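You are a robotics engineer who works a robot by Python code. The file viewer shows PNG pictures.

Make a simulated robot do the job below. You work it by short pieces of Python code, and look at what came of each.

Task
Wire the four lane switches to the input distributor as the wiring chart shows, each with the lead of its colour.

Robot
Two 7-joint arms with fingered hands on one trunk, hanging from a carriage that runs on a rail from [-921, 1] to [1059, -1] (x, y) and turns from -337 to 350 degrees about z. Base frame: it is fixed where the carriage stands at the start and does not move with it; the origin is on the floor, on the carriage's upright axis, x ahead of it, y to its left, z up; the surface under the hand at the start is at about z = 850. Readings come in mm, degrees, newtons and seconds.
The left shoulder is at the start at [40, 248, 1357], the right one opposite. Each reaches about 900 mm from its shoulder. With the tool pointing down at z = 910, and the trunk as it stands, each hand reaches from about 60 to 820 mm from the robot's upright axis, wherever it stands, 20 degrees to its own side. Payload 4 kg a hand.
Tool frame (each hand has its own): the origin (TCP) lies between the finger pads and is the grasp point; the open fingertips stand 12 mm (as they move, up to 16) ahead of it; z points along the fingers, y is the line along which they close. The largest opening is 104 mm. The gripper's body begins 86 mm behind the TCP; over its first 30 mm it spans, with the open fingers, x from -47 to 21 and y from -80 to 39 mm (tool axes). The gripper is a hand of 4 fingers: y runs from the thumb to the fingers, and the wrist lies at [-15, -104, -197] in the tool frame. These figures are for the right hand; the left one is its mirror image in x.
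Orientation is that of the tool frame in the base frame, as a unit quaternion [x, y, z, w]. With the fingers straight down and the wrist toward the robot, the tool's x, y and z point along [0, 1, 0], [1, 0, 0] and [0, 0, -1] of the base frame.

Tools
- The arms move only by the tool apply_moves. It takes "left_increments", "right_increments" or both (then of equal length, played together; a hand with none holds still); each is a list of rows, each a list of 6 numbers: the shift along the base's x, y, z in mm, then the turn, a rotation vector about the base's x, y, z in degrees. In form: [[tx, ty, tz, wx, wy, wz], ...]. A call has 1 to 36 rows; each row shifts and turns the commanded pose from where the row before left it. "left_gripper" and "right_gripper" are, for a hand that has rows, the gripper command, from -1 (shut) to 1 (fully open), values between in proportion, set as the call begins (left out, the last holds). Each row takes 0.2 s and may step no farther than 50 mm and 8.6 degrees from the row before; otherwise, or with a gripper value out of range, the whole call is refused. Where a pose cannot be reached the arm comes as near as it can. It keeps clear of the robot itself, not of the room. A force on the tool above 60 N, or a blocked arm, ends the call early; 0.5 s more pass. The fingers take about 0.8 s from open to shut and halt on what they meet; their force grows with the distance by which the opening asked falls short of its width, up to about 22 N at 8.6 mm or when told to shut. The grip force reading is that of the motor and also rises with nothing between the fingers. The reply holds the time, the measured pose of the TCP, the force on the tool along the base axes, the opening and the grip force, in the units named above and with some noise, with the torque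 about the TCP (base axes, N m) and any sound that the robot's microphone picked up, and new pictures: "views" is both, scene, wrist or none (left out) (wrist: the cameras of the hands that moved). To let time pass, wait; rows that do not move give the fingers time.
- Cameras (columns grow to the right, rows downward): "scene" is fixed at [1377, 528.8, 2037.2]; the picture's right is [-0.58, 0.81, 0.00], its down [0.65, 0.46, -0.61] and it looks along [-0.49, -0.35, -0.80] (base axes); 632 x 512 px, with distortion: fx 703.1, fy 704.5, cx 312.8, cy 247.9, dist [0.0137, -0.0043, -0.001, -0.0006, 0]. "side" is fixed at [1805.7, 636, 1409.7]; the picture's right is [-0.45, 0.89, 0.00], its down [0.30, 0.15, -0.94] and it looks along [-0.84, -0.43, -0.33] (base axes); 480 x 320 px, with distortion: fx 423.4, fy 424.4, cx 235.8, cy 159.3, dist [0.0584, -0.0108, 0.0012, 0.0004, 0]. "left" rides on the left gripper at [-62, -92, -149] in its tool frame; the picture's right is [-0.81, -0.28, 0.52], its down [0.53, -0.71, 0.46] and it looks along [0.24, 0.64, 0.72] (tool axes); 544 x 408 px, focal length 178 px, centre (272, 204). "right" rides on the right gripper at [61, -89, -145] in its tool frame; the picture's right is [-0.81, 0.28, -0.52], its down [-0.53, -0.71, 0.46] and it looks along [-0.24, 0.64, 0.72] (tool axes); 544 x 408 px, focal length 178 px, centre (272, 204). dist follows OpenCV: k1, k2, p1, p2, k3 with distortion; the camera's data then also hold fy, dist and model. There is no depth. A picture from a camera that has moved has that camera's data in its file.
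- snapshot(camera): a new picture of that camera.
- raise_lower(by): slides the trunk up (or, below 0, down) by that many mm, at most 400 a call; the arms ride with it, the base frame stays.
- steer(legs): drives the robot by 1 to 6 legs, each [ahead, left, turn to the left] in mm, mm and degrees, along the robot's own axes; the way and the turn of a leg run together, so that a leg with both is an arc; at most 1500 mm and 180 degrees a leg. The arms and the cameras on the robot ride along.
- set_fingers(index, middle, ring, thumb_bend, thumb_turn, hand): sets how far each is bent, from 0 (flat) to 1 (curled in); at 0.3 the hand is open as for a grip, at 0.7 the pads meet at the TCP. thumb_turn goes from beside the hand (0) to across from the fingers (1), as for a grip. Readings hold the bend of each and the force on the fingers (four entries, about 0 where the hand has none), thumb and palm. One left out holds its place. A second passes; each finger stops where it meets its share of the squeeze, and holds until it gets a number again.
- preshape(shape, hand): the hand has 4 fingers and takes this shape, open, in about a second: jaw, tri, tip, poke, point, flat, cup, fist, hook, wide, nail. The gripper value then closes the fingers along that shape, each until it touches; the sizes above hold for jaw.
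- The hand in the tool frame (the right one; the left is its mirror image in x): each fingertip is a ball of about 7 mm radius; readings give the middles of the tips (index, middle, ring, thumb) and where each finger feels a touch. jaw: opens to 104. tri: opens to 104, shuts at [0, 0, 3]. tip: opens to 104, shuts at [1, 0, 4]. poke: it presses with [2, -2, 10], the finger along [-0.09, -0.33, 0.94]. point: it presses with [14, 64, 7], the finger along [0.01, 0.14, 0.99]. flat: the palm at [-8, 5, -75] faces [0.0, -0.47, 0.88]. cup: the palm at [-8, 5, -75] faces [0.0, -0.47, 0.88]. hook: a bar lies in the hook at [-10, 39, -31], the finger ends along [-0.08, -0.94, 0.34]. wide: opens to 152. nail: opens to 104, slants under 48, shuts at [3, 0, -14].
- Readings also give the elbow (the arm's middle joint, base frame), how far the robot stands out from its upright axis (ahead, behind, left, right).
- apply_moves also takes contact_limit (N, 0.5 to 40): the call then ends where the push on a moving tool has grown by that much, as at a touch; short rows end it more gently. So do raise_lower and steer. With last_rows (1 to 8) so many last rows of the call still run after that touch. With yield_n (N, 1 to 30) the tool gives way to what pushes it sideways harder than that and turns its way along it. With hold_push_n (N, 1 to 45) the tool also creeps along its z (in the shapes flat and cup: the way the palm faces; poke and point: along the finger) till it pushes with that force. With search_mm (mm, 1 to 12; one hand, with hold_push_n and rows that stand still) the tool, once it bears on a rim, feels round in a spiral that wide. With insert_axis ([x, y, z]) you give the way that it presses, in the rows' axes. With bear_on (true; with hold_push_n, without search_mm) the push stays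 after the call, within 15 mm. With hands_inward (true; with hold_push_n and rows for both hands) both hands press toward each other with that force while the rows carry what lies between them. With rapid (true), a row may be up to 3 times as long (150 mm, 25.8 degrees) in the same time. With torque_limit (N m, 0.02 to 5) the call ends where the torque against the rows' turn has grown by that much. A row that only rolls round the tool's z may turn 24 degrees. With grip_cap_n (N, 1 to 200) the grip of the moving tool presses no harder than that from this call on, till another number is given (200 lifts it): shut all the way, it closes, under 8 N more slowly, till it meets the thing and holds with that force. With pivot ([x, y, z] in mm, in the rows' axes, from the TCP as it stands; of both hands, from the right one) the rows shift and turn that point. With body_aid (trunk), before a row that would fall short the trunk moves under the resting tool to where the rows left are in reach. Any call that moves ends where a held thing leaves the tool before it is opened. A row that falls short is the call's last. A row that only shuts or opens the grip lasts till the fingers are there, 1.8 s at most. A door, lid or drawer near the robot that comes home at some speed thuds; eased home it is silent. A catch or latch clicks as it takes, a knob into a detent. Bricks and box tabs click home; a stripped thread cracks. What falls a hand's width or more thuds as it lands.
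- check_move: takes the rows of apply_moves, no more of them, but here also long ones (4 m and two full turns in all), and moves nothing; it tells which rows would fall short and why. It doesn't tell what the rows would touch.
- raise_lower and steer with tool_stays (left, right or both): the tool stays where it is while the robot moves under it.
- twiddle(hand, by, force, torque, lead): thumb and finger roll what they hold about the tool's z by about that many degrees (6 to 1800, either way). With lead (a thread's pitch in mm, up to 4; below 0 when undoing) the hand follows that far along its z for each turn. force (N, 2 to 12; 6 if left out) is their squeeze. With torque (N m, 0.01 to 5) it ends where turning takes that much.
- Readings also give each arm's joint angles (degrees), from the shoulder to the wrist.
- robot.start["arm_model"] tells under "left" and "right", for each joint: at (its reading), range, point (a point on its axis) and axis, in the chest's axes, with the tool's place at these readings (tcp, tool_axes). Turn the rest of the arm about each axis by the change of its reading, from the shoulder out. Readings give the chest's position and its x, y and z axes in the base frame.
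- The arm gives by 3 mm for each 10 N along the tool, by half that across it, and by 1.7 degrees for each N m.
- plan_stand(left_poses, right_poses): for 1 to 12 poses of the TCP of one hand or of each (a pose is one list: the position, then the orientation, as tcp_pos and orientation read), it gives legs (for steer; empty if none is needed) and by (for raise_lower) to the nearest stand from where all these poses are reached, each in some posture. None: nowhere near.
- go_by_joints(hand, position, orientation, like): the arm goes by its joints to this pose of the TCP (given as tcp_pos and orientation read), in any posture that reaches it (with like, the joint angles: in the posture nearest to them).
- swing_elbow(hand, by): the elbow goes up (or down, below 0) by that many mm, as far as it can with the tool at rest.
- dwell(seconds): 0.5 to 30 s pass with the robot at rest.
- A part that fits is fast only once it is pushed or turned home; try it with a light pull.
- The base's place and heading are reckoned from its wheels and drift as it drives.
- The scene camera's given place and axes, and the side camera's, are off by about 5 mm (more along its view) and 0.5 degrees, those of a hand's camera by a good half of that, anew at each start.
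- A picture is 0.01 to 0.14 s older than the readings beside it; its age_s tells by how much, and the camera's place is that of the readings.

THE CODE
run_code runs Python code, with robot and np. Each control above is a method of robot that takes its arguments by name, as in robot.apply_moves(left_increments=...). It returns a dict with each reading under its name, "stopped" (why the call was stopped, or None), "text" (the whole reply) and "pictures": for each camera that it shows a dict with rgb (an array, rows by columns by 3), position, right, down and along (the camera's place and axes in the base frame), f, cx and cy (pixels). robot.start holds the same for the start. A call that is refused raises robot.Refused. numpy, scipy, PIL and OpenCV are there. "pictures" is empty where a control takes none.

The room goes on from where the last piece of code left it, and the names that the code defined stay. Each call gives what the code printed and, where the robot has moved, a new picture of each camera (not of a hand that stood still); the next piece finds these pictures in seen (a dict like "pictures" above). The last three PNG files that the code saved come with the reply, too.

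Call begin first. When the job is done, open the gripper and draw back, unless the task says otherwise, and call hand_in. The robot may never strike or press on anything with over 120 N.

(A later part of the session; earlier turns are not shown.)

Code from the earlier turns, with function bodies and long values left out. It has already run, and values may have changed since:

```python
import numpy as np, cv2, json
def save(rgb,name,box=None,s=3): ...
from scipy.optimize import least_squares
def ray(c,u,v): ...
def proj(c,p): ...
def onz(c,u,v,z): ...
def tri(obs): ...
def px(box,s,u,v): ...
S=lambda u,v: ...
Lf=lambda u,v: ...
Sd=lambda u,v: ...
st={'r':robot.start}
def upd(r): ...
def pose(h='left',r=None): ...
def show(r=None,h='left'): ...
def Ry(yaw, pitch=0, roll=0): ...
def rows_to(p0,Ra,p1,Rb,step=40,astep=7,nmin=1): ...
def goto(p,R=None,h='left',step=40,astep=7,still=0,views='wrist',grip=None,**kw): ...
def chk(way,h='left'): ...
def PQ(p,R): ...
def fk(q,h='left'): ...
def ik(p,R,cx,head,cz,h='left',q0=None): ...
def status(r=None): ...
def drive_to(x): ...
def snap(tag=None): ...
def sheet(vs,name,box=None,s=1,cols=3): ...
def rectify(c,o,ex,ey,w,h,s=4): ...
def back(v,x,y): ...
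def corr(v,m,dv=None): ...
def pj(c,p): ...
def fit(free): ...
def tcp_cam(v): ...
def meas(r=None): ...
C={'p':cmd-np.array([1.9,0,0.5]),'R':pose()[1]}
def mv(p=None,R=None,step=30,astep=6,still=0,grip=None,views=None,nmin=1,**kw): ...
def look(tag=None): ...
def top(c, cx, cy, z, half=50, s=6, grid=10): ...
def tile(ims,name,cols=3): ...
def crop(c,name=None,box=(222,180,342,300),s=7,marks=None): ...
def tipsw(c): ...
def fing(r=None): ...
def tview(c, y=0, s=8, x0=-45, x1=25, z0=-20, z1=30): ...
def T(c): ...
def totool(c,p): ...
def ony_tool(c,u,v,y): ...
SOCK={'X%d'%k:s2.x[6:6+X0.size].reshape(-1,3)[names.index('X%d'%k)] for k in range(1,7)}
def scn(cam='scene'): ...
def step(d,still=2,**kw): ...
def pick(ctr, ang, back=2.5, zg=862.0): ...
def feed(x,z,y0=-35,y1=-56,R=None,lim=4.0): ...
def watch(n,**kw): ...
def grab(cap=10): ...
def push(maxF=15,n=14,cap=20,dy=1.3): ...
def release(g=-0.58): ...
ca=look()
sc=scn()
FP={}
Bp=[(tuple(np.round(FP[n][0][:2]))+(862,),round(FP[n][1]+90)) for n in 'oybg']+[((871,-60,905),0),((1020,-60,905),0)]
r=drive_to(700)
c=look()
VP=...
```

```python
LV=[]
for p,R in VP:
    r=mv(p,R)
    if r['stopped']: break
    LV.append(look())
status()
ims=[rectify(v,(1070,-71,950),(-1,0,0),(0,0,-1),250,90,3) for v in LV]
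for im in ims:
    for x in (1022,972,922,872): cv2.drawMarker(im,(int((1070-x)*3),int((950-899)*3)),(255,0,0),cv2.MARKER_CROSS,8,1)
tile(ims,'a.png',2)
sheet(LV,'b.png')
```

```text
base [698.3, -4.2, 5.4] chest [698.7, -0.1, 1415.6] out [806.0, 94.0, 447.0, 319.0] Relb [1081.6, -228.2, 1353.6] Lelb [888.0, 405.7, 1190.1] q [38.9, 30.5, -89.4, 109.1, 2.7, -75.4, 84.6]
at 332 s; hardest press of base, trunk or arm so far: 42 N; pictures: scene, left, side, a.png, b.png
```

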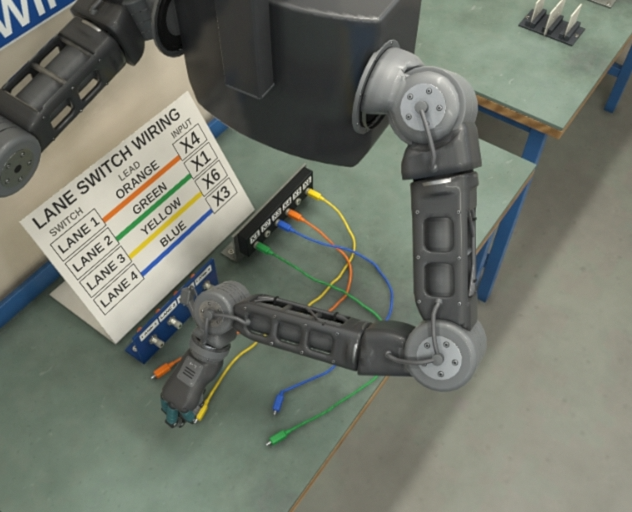

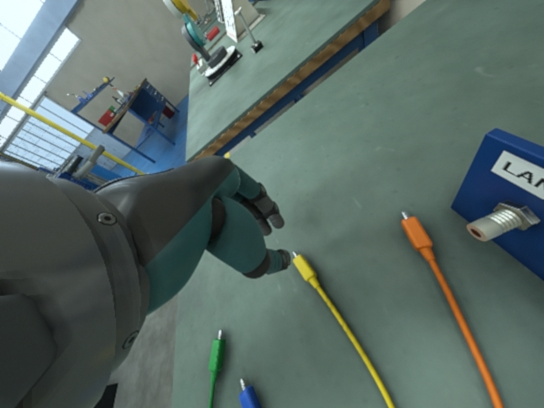

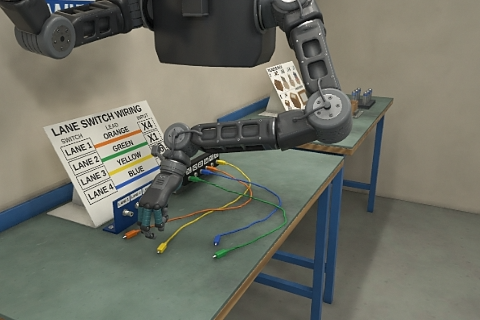

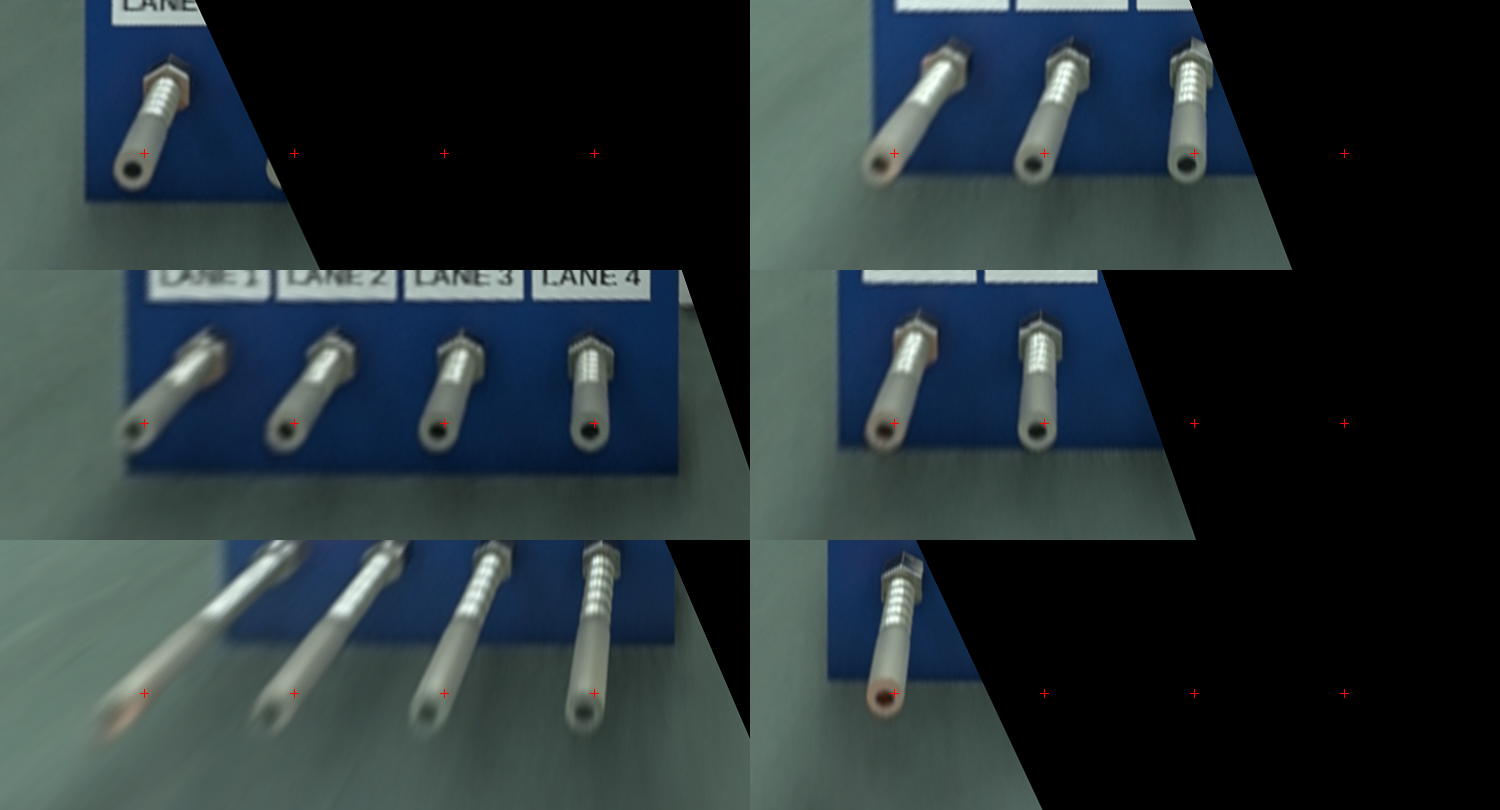

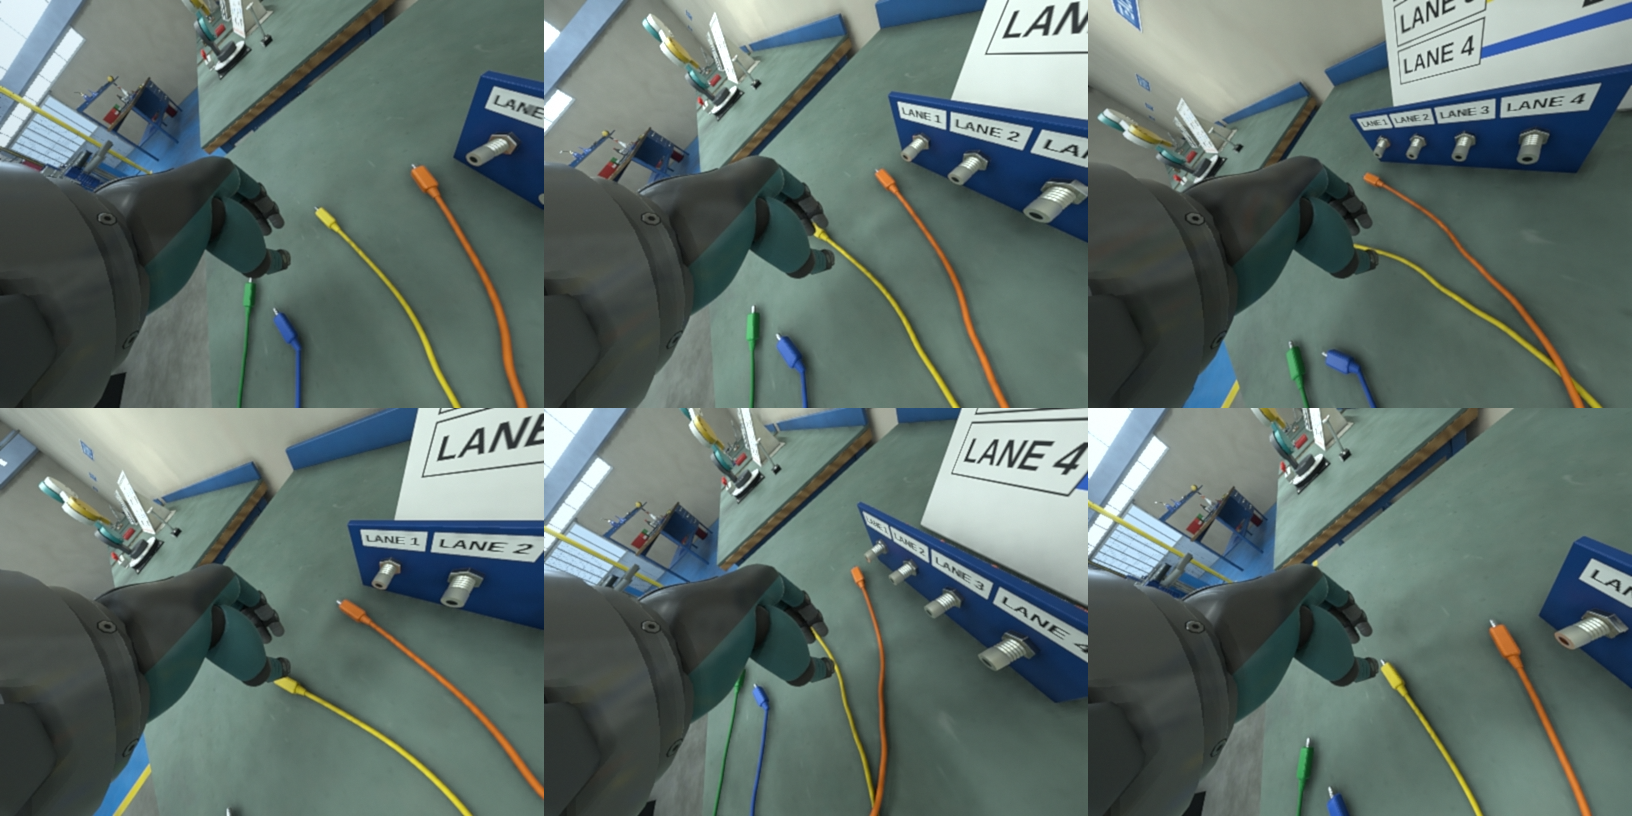

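```python
HL={0:{1:(132,170)},1:{1:(129,164),2:(283,164),3:(436,164)},2:{1:(134,161),2:(286,161),3:(438,161),4:(590,161)},3:{1:(134,161),2:(287,161)},4:{2:(270,173),3:(427,172),4:(584,172)},5:{1:(135,158)}}
ims=[rectify(v,(1070,-71,950),(-1,0,0),(0,0,-1),250,90,3) for v in LV]
ol=[]
for i,d in HL.items():
    g=cv2.cvtColor(ims[i],cv2.COLOR_RGB2GRAY).astype(float)
    for k,(x,y) in d.items():
        for it in range(4):
            yy,xx=np.mgrid[:g.shape[0],:g.shape[1]]; m=(xx-x)**2+(yy-y)**2<12**2
            w=np.clip(np.percentile(g[m],60)-g,0,None)*m; x,y=(w*xx).sum()/w.sum(),(w*yy).sum()/w.sum()
        ol.append((i,k,pj(LV[i],np.array([1070-x/3,-71,950-y/3]))))
def f(x):
    X=x[:12].reshape(4,3); Dv=x[12:].reshape(-1,6)
    e=[(pj(corr(LV[i],np.zeros(6),Dv[i]),X[k-1])-uv)/0.2 for i,k,uv in ol]
    return np.r_[np.concatenate(e),(Dv/[.8,.8,.8,.1,.1,.1]).ravel(),(X[0]-2*X[1]+X[2])/.2,(X[1]-2*X[2]+X[3])/.2,(X[0,2]-X[3,2])/.3]
s=least_squares(f,np.r_[[1023,-70,899,973,-70,899,923,-70,899,873,-70,899],np.zeros(36)])
print(s.x[:12].reshape(4,3)); print(s.x[12:].reshape(-1,6)); print(np.sqrt(np.mean(s.fun[:2*len(ol)]**2))*.2)
for k in range(4): SOCK['L%d'%(k+1)]=s.x[3*k:3*k+3]
print([ (v['p']-v['cmd']).round(1).tolist() for v in LV]); print([ (v['pc']-v['cmd']).round(1).tolist() for v in LV])
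tile([top(LV[i],980,0,853,110,3,grid=20) for i in (1,2,4)],'a.png',3)
```

```text
[[1024.7  -69.6  898. ]
 [ 974.5  -69.6  898. ]
 [ 924.3  -69.6  897.9]
 [ 874.1  -69.7  897.9]]
[[ 0.3 -0.8  0.7 -0.1 -0.  -0. ]
 [-0.1 -0.1  0.  -0.   0.   0. ]
 [ 0.5  0.1  0.   0.  -0.   0. ]
 [ 0.1  0.4  0.   0.  -0.   0. ]
 [-0.5 -0.4 -0.4 -0.   0.  -0.1]
 [-0.2  0.8 -0.4  0.   0.   0. ]]
0.03981819555837481
[[-1.8, -1.4, -0.4], [-1.5, -1.3, -2.1], [-1.3, 0.4, -0.1], [0.3, -0.1, -1.2], [0.8, -0.8, -0.4], [-0.4, -2.2, -1.8]]
[[-1.0, -1.1, -1.7], [-1.3, 0.1, -1.0], [-2.3, 0.3, -1.3], [-0.2, -0.2, 0.5], [1.3, -1.0, -1.2], [0.3, -3.1, -1.7]]
at 332 s; hardest press of base, trunk or arm so far: 42 N; pictures: a.png
```

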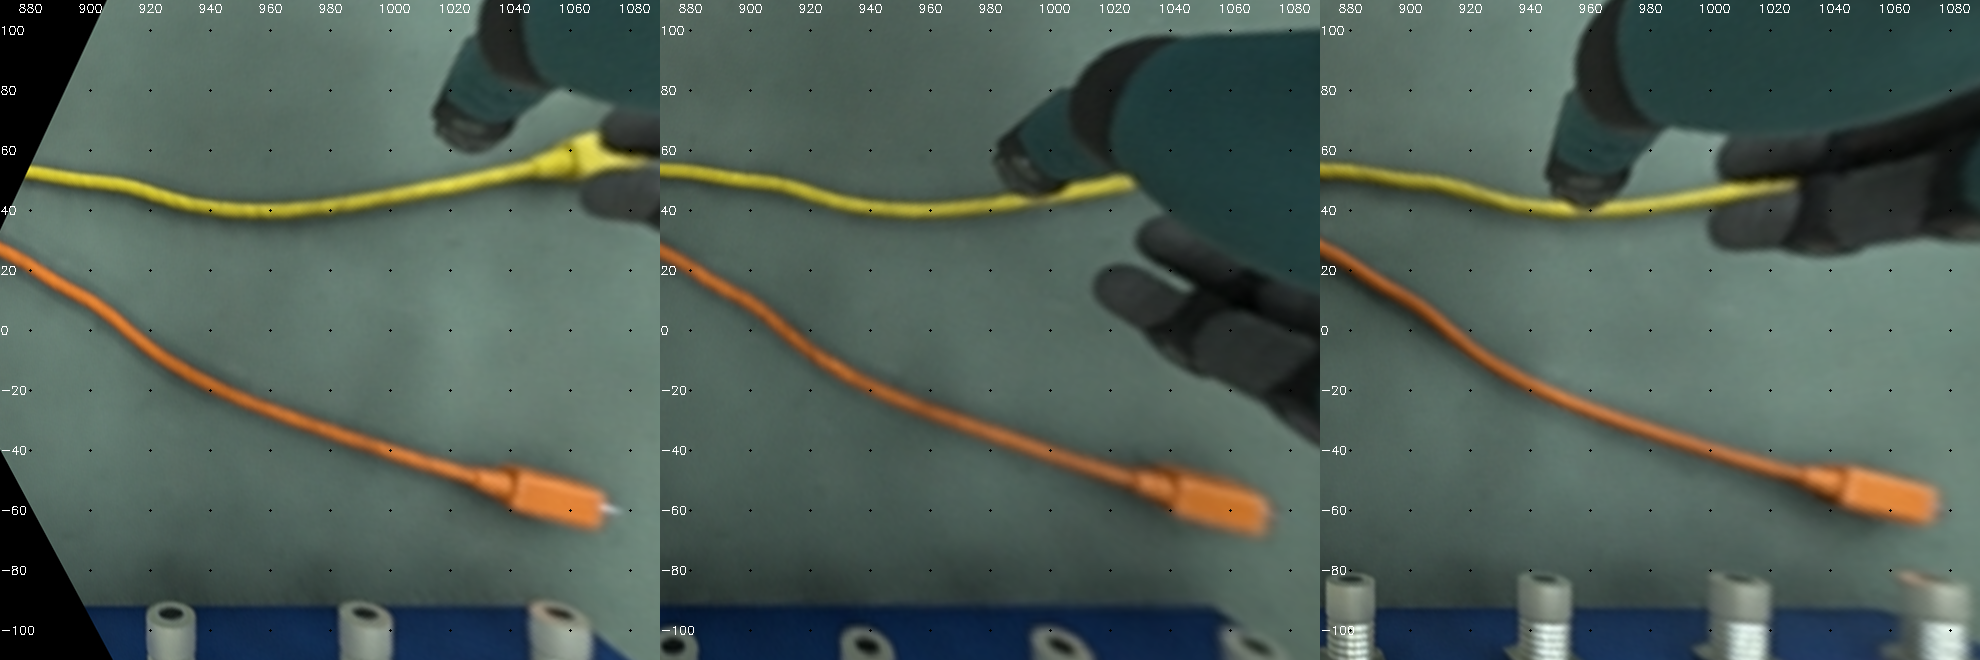

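```python
C['p']=C['p']+[-0.6,-0.9,-1.0]
tile([top(LV[i],1050,-55,856,45,6) for i in (0,3,5)],'a.png',3)
mv((1060,40,960),Ry(-45))
mv((1060,20,960),Ry(-90))
r=upd(robot.preshape(shape='point',hand='left')); fing(); status()
c=look(); print(tipsw(c))
save(c['rgb'],'b.png',None,2)
```

```text
ff [0.0, 0.0, 0.1, 0.0, 0.1, 0.0] tips [[-13.8, 67.3, -1.8], [10.1, -7.7, -51.4], [25.0, -10.2, -58.5], [-18.9, 33.5, -27.1]] touch None sound []
base [698.3, -4.2, 5.4] chest [699.6, -0.2, 1417.4] out [806.0, 94.0, 452.0, 319.0] Relb [1082.9, -225.8, 1357.6] Lelb [997.5, 403.0, 1359.7] q [82.3, 27.6, -124.1, 105.3, 86.7, -20.2, -22.7]
[[1043.1  -42.9  960.8]
 [1067.1   27.3 1017.4]
 [1081.9   31.  1022.6]
 [1040.1   -9.9  987.5]]
at 338 s; hardest press of base, trunk or arm so far: 42 N; pictures: scene, left, side, a.png, b.png
```

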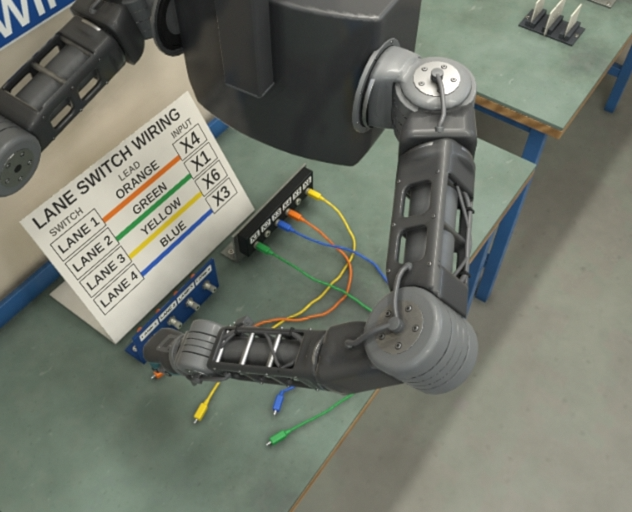

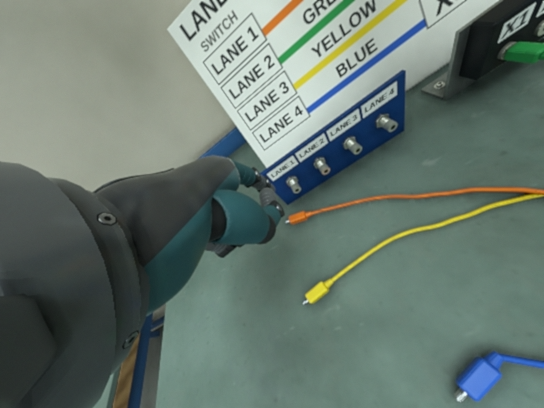

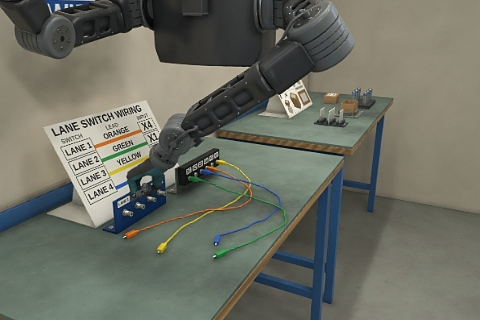

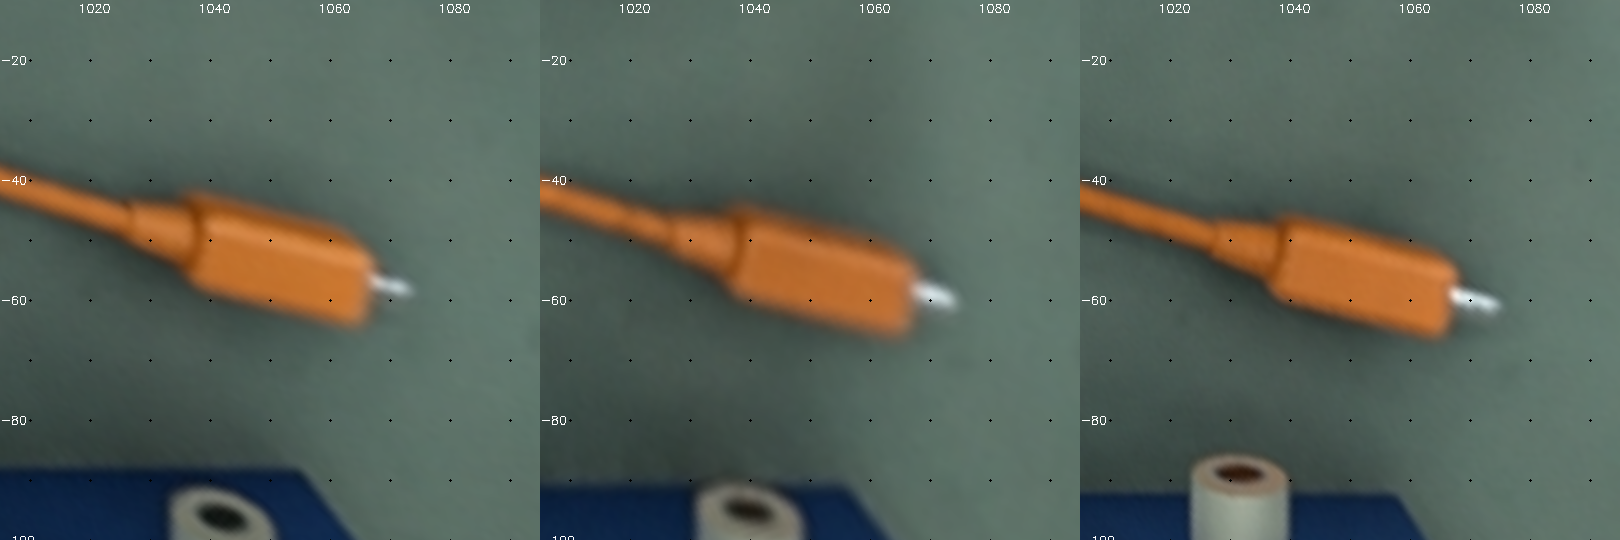

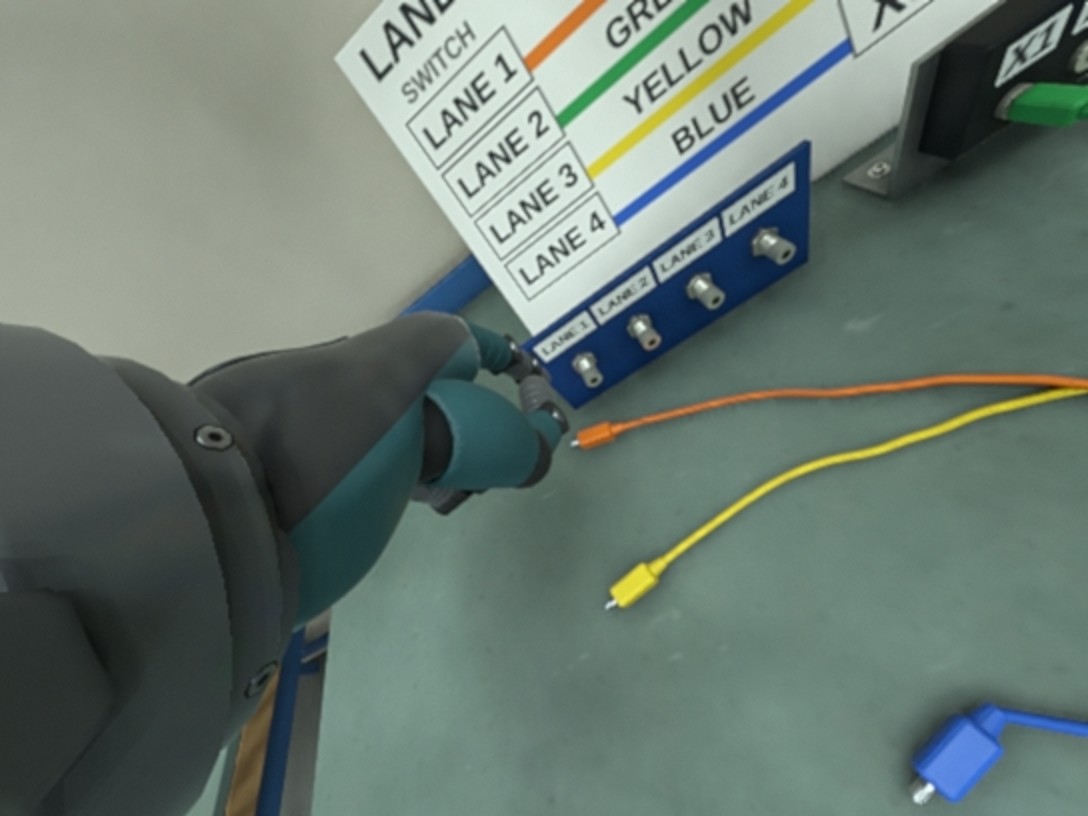

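```python
def perr():
    c=look(); print('cmd',C['p'],'read',c['p'],'cam',c['pc'],'rot err',np.degrees((c['Rc']*C['R'].inv()).as_rotvec()),np.degrees((c['R']*C['R'].inv()).as_rotvec())); return c
c=perr(); print(c['tips'])
r=mv(still=3); c=perr(); status(); print(st['r']['text'])
```

```text
cmd [1060.   20.  960.] read [1059.4   21.8  961.2] cam [1057.5   20.7  960.4] rot err [-0.2 -0.1 -0. ] [ 0.  -0.2 -0. ]
[[-14.4  63.7  -0.2]
 [  9.7  -6.4 -57. ]
 [ 24.6 -10.1 -62.2]
 [-17.3  30.7 -27. ]]
cmd [1060.   20.  960.] read [1059.4   21.8  961.2] cam [1057.5   20.7  960.4] rot err [-0.2 -0.1 -0. ] [ 0.  -0.2 -0. ]
base [698.3, -4.2, 5.4] chest [699.6, -0.2, 1417.4] out [806.0, 94.0, 452.0, 319.0] Relb [1082.9, -225.8, 1357.6] Lelb [997.5, 403.0, 1359.7] q [82.3, 27.6, -124.1, 105.3, 86.7, -20.2, -22.7]
clock: 339.5
left_tcp_pos: [1059.4, 21.8, 961.2]
left_orientation: [1.0, 0.0, 0.002, 0.0]
left_force: [0.4, 0.0, 0.4]
left_mean force: [-0.01, 0.15, 0.33]
left_torque: [-0.03, -0.02, 0.01]
left_width: 0.2
left_grasp_force: 0.0
left_shape: point
left_bend: [0.28, 1.0, 1.0, 0.98, 0.87]
left_finger forces: [0.0, 0.0, 0.0, 0.0, 0.0, 0.0]
left_fingertips: [[-14.4, 63.7, -0.2], [9.7, -6.4, -57.0], [24.6, -10.1, -62.2], [-17.3, 30.7, -27.0]]
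left_joint angles: [82.3, 27.6, -124.1, 105.3, 86.7, -20.2, -22.7]
left_elbow: [997.5, 403.0, 1359.7]
right_tcp_pos: [1483.8, -109.5, 1673.9]
right_orientation: [0.527, 0.629, 0.419, 0.388]
right_force: [-0.4, 0.0, 0.4]
right_mean force: [0.01, -0.09, -0.04]
right_torque: [-0.01, 0.04, -0.03]
right_width: 103.7
right_grasp_force: 0.1
right_shape: jaw
right_bend: [0.3, 0.3, 0.3, 0.3, 0.97]
right_finger forces: [0.1, 0.0, 0.0, 0.1, 0.1, 0.1]
right_fingertips: [[6.4, 58.3, 2.5], [-11.4, 59.2, 4.4], [-26.7, 59.2, -0.5], [0.1, -59.7, 1.9]]
right_joint angles: [73.4, 3.2, -10.3, 79.0, 1.0, -45.2, 7.9]
right_elbow: [1082.9, -225.8, 1357.6]
trunk travel left (down, up): [-539.0, 224.0]
robot x, y, heading: [698.3, -4.2, 5.4]
stands out: [806.0, 94.0, 452.0, 319.0]
chest position: [699.6, -0.2, 1417.4]
chest axes: [[0.9961, 0.0886, 0.0], [-0.0886, 0.9961, 0.0], [0.0, 0.0, 1.0]]
hardest press of base, trunk or arm so far: 42 N
stops so far: 1
at 340 s; hardest press of base, trunk or arm so far: 42 N; pictures: scene, side
```

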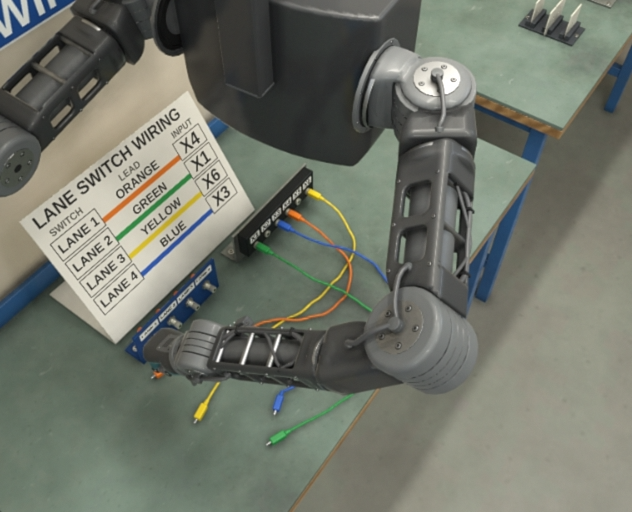

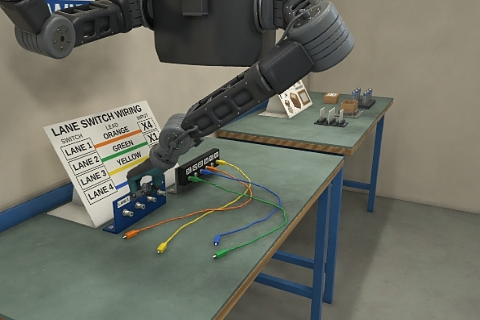

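```python
mv((1062.5,10,925),step=15)
r=mv((1062.5,-7,885),step=6,contact_limit=4); show(); c1=look(); print(tipsw(c1))
if not r['stopped']:
    r=mv((1062.5,-7,866),step=4,contact_limit=4)
    r=mv((1062.5,-7,854),step=1.5,contact_limit=3); show(); fing()
c2=look(); print(tipsw(c2))
tile([crop(c,s=6,box=(222,150,342,270),marks=tipsw(c)[[0,3]]) for c in (c1,c2)],'a.png',2)
```

```text
t 342.7 stop None pos [1060.0, -6.0, 884.4] q [1.0, 0.0, 0.002, 0.0] F [0.2, 0.3, -0.6] w 0.2 gf 0.0
[[1045.3  -68.6  886. ]
 [1069.2    1.7  942.7]
 [1084.1    5.4  947.9]
 [1042.3  -35.5  912.7]]
t 346.8 stop None pos [1064.3, -5.0, 855.4] q [1.0, 0.0, 0.002, 0.001] F [0.1, 0.0, -0.2] w 0.2 gf 0.1
ff [0.8, 0.1, 0.0, 0.0, 0.0, 0.0] tips [[-13.9, 63.7, -0.8], [9.7, -6.4, -57.0], [24.6, -10.1, -62.2], [-17.3, 30.7, -27.0]] touch [[-14.3, 64.5, 4.3], None, None, None] sound []
[[1048.3  -67.9  857.5]
 [1071.4    1.3  914. ]
 [1086.3    5.   919.2]
 [1044.6  -36.   884. ]]
at 347 s; hardest press of base, trunk or arm so far: 42 N; pictures: scene, left, side, a.png
```

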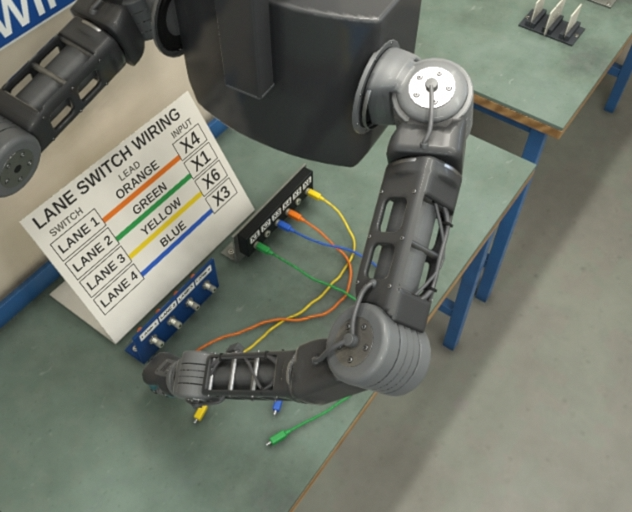

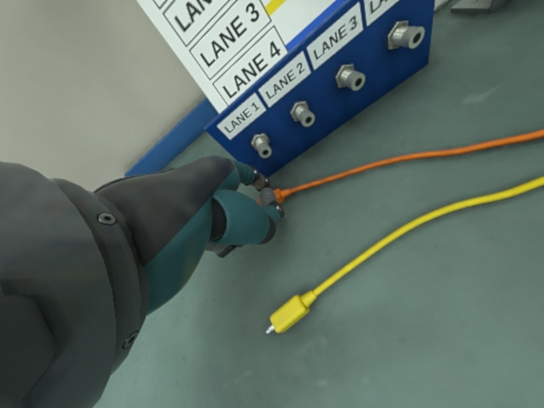

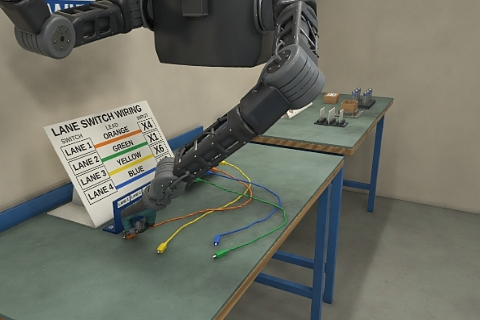

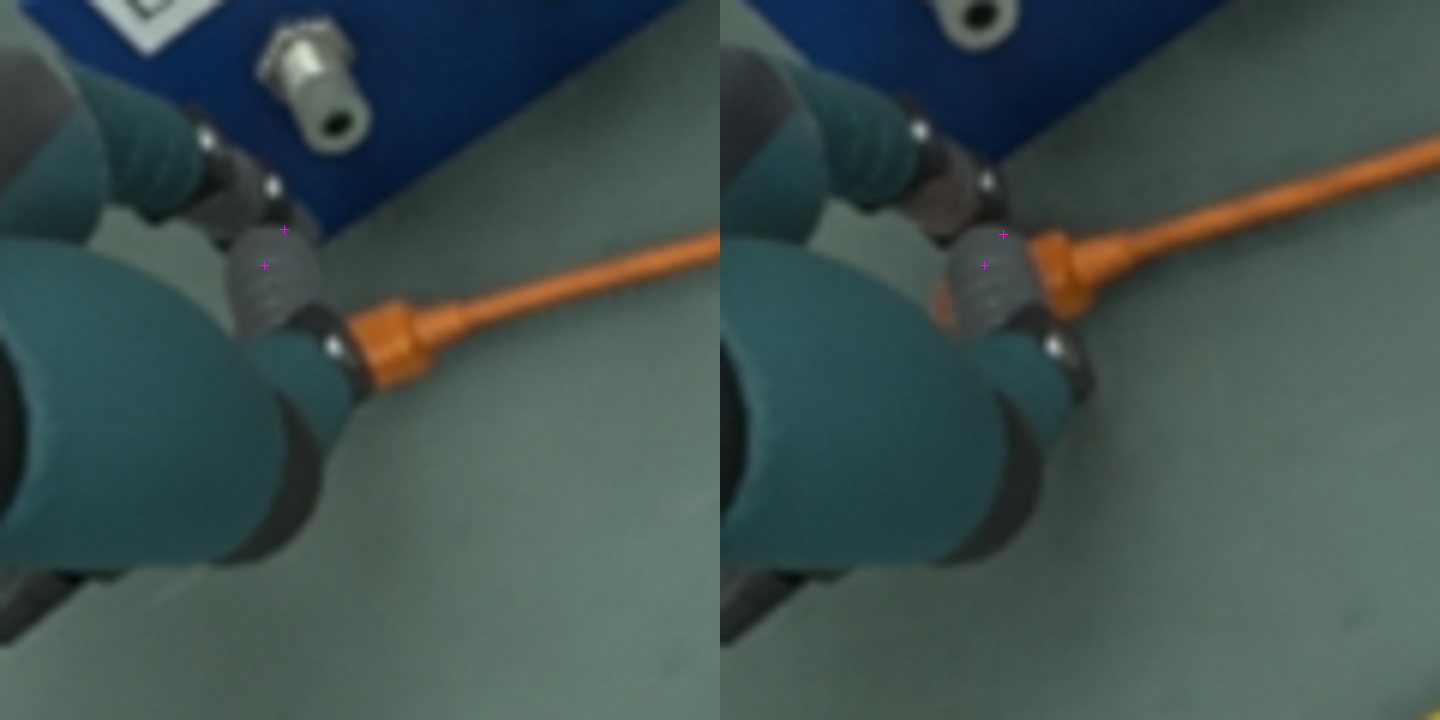

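```python
mv((1062.5,-7,856.5))
r=mv((1063.5,22,856.5),step=4,contact_limit=5); fing(); c1=look()
r=mv((1064.5,50,856.5),step=4,contact_limit=5); fing(); c2=look()
r=mv((1064.5,44,856.5),step=4)
r=mv((1064.5,44,900),step=10)
r=mv((1100,0,925),Ry(-80),step=15); c3=look()
tile([crop(c,s=5,box=(222,150,342,270)) for c in (c1,c2)]+[top(c3,1040,10,856,60,5)],'a.png',3)
```

```text
ff [0.0, 0.1, 0.0, 0.0, 0.1, 0.0] tips [[-14.4, 62.6, 0.0], [9.7, -6.4, -57.0], [24.6, -10.1, -62.2], [-17.3, 30.7, -27.0]] touch None sound []
ff [0.1, 0.0, 0.1, 0.0, 0.0, 0.1] tips [[-14.4, 62.6, 0.0], [9.7, -6.4, -57.0], [24.6, -10.1, -62.2], [-17.3, 30.7, -27.0]] touch None sound []
at 357 s; hardest press of base, trunk or arm so far: 42 N; pictures: scene, left, side, a.png
```

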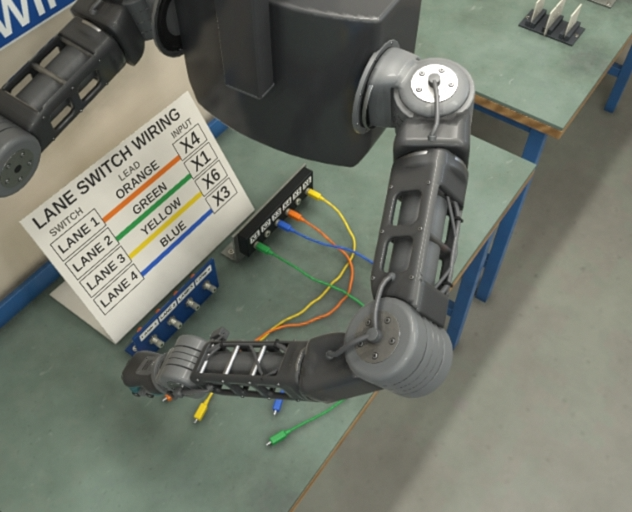

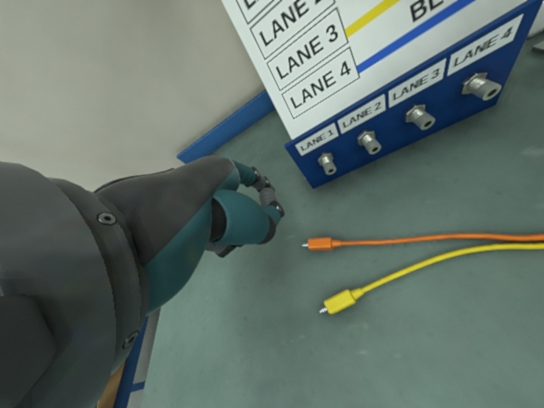

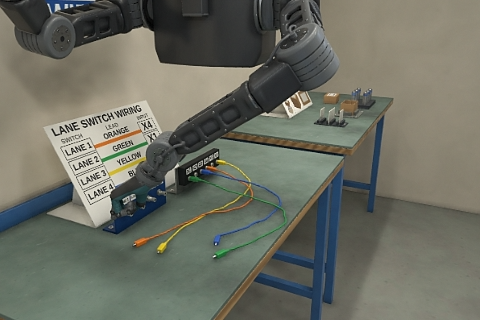

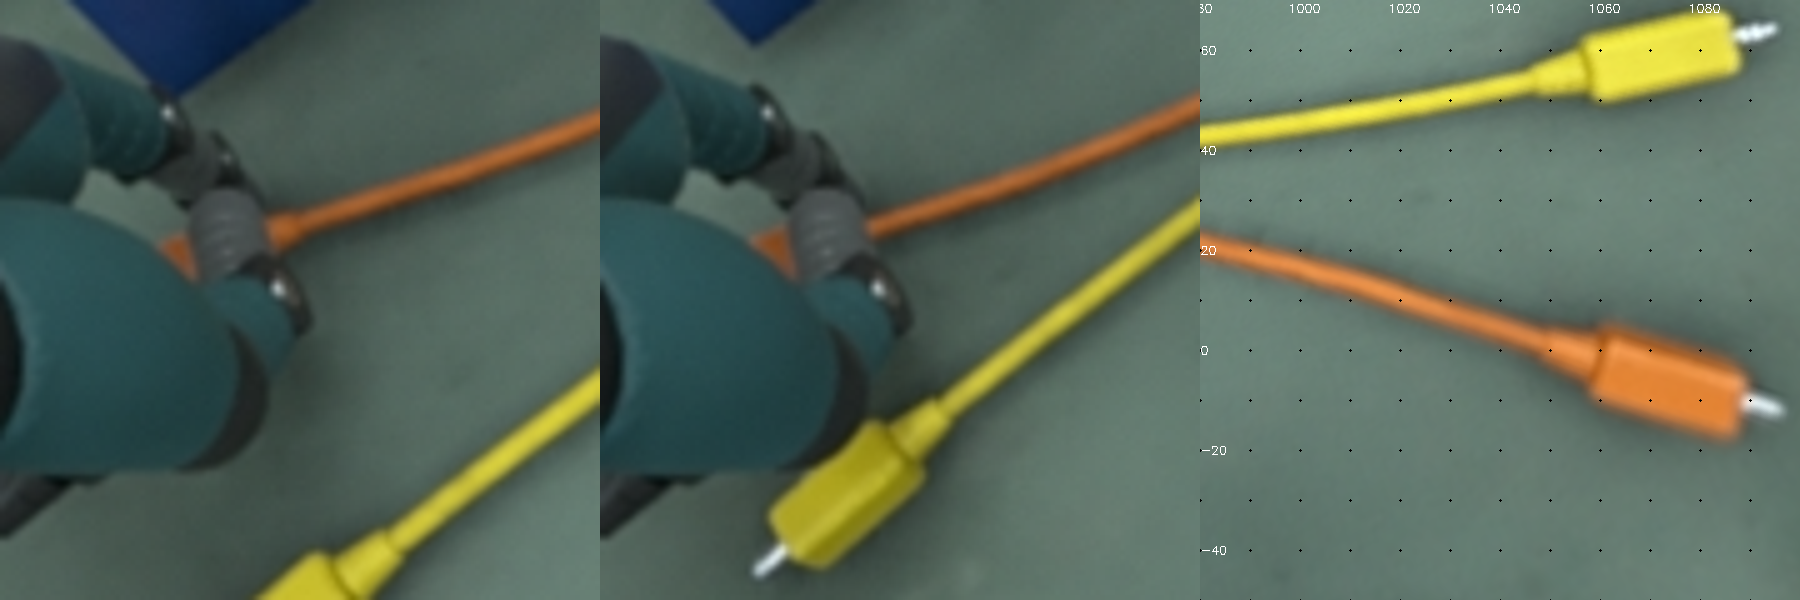

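```python
mv((1090,50,960),Ry(-60))
r=upd(robot.preshape(shape='tri',hand='left'))
mv((1070,70,950),Ry(0),grip=-0.56); status()
chk([((1060,50,930),Ry(40)),((1060,30,910),Ry(74)),((1072,-5.5,890),Ry(74)),((1072,-5.5,861),Ry(74))])
```

```text
base [698.2, -4.1, 5.4] chest [699.8, -0.4, 1417.1] out [806.0, 94.0, 471.0, 319.0] Relb [1081.6, -230.4, 1356.7] Lelb [889.3, 426.0, 1206.3] q [41.4, 34.9, -90.6, 118.3, 4.3, -80.2, 85.9]
every row is in reach
left fingertips at the last pose, as now bent (base frame): [[1087.0, 8.0, 858.0], [1069.0, 13.0, 857.0], [1047.0, -7.0, 916.0], [1068.0, -25.0, 858.0]]
at 362 s; hardest press of base, trunk or arm so far: 42 N; pictures: scene, left, side
```

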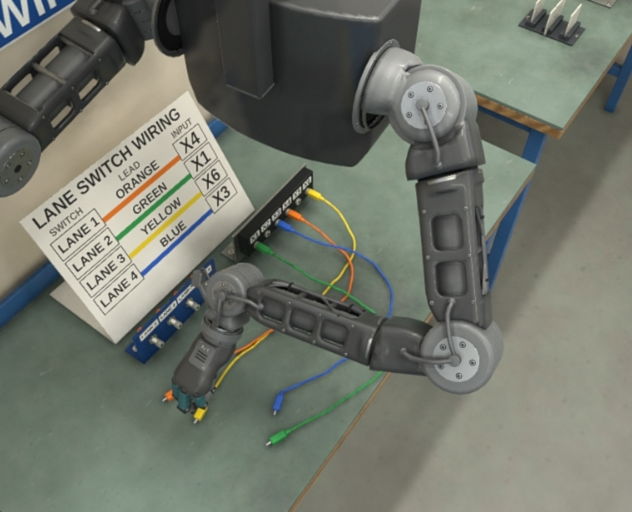

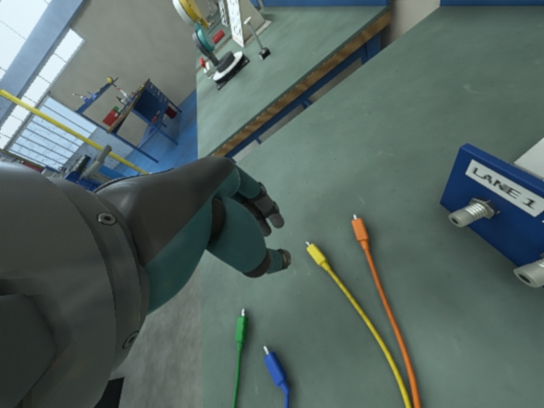

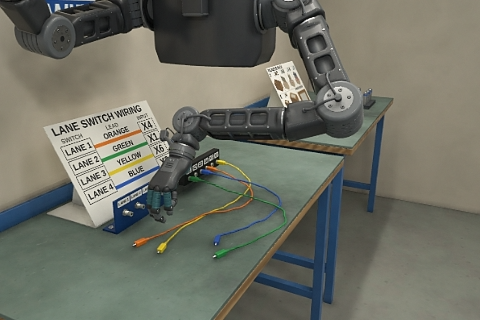

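```python
mv((1060,50,935),Ry(40))
mv((1030,35,905),Ry(74)); ca=perr(); status()
mv((1060,0,895),Ry(74),step=10,contact_limit=5); cb=perr()
tile([top(c,1075,10,856,45,7) for c in (ca,cb)],'a.png',2)
```

```text
cmd [1030.   35.  905.] read [1029.4   35.1  906.1] cam [1028.6   38.2  906.1] rot err [-0.1  0.1  0. ] [-0.2  0.1 -0.2]
base [698.3, -4.2, 5.4] chest [698.9, -0.8, 1417.1] out [806.0, 94.0, 314.0, 319.0] Relb [1081.6, -230.4, 1356.7] Lelb [761.2, 212.7, 1095.0] q [4.2, -2.8, -55.6, 91.5, -31.1, -115.2, 115.4]
cmd [1060.    0.  895.] read [1058.6    0.8  897.2] cam [1059.7    2.3  897.3] rot err [-0.1  0.  -0. ] [-0.1  0.  -0.1]
at 369 s; hardest press of base, trunk or arm so far: 42 N; pictures: scene, left, side, a.png
```

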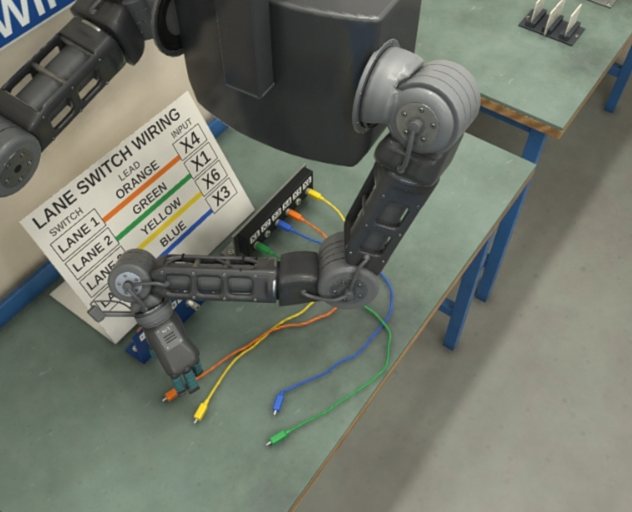

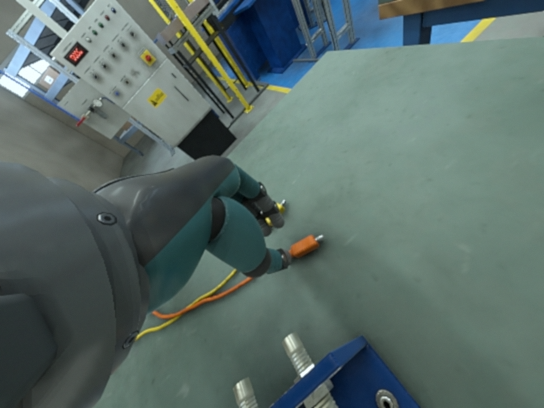

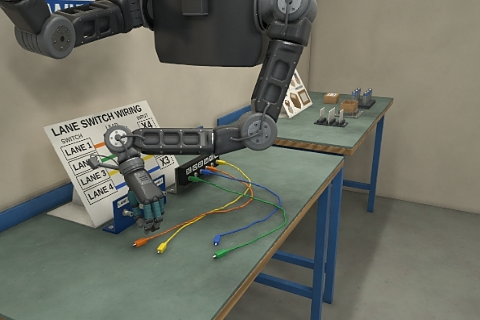

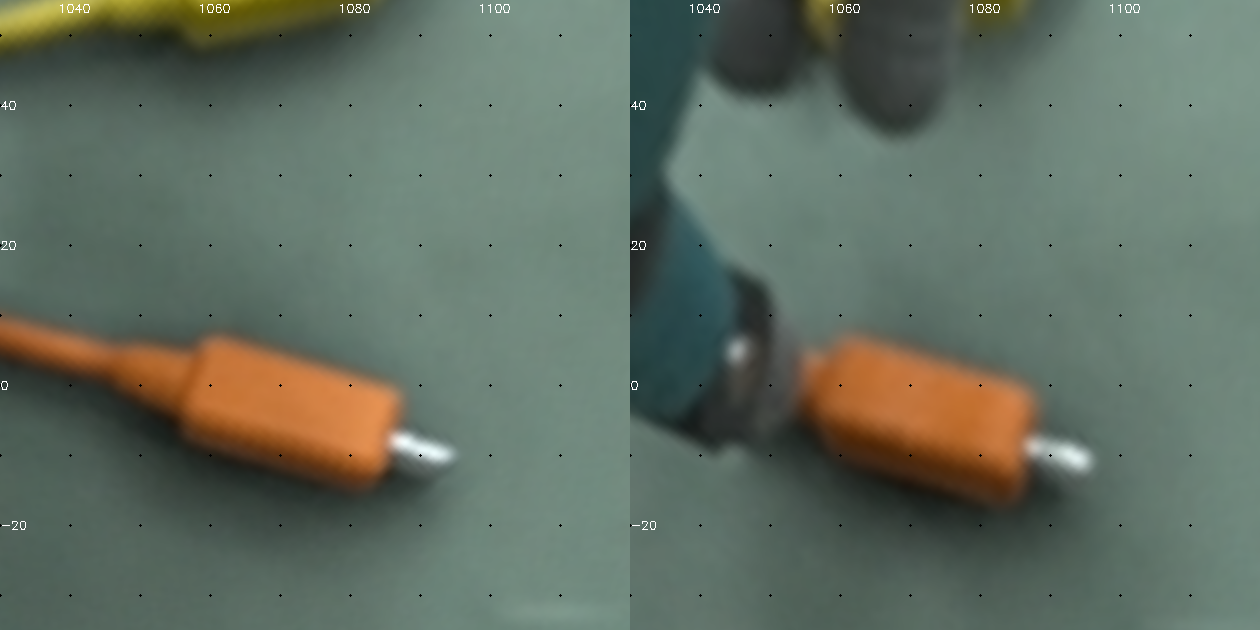

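```python
def pick(ctr,ang,back=1.5,zg=860.0):
    d=np.array([np.cos(np.radians(ang)),np.sin(np.radians(ang))]); xy=np.array(ctr)-back*d
    yaw=(ang+90+180)%360-180; R=Ry(yaw)
    mv((*xy,890),R,grip=-0.56)
    r=mv((*xy,870),R,step=5,contact_limit=5); c0=look()
    if r['stopped']: return c0,c0
    r=mv((*xy,zg),R,step=2,contact_limit=3); show(); fing()
    if r['stopped']: C['p']=np.array([*xy,C['p'][2]-0.5]); C['R']=R
    c1=look(); print(c1['p'],c1['pc'],C['p'])
    return c0,c1
c0,c1=pick((1072.6,-5.7),-15.5)
tile([crop(c,s=8,box=(250,195,325,280)) for c in (c0,c1)],'a.png',2)
```

```text
STOPPED stopped in row 5 (left hand): the force on the tool changed by as much as was asked; the commanded pose now lies on the row's line, as far along as the tool got
t 373.8 stop stopped in row 5 (left hand): the force on the tool changed by as much as was asked; the commanded pose now lies on the row's line, as far along as the tool got pos [1071.5, -4.1, 862.4] q [0.136, 0.991, -0.001, -0.002] F [-0.1, -0.7, 0.8] w 22.3 gf 0.0
ff [0.1, 0.1, 0.0, 0.1, 0.5, 0.0] tips [[-9.3, 17.5, 3.6], [8.7, 18.0, 4.2], [24.9, -7.6, -55.5], [-0.6, -19.1, 3.6]] touch [None, None, None, [-4.6, -22.0, 13.5]] sound []
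[1071.8   -4.2  862.4] [1072.8   -2.   863.5] [1071.2   -5.3  861.9]
at 374 s; hardest press of base, trunk or arm so far: 42 N; pictures: scene, left, side, a.png
```

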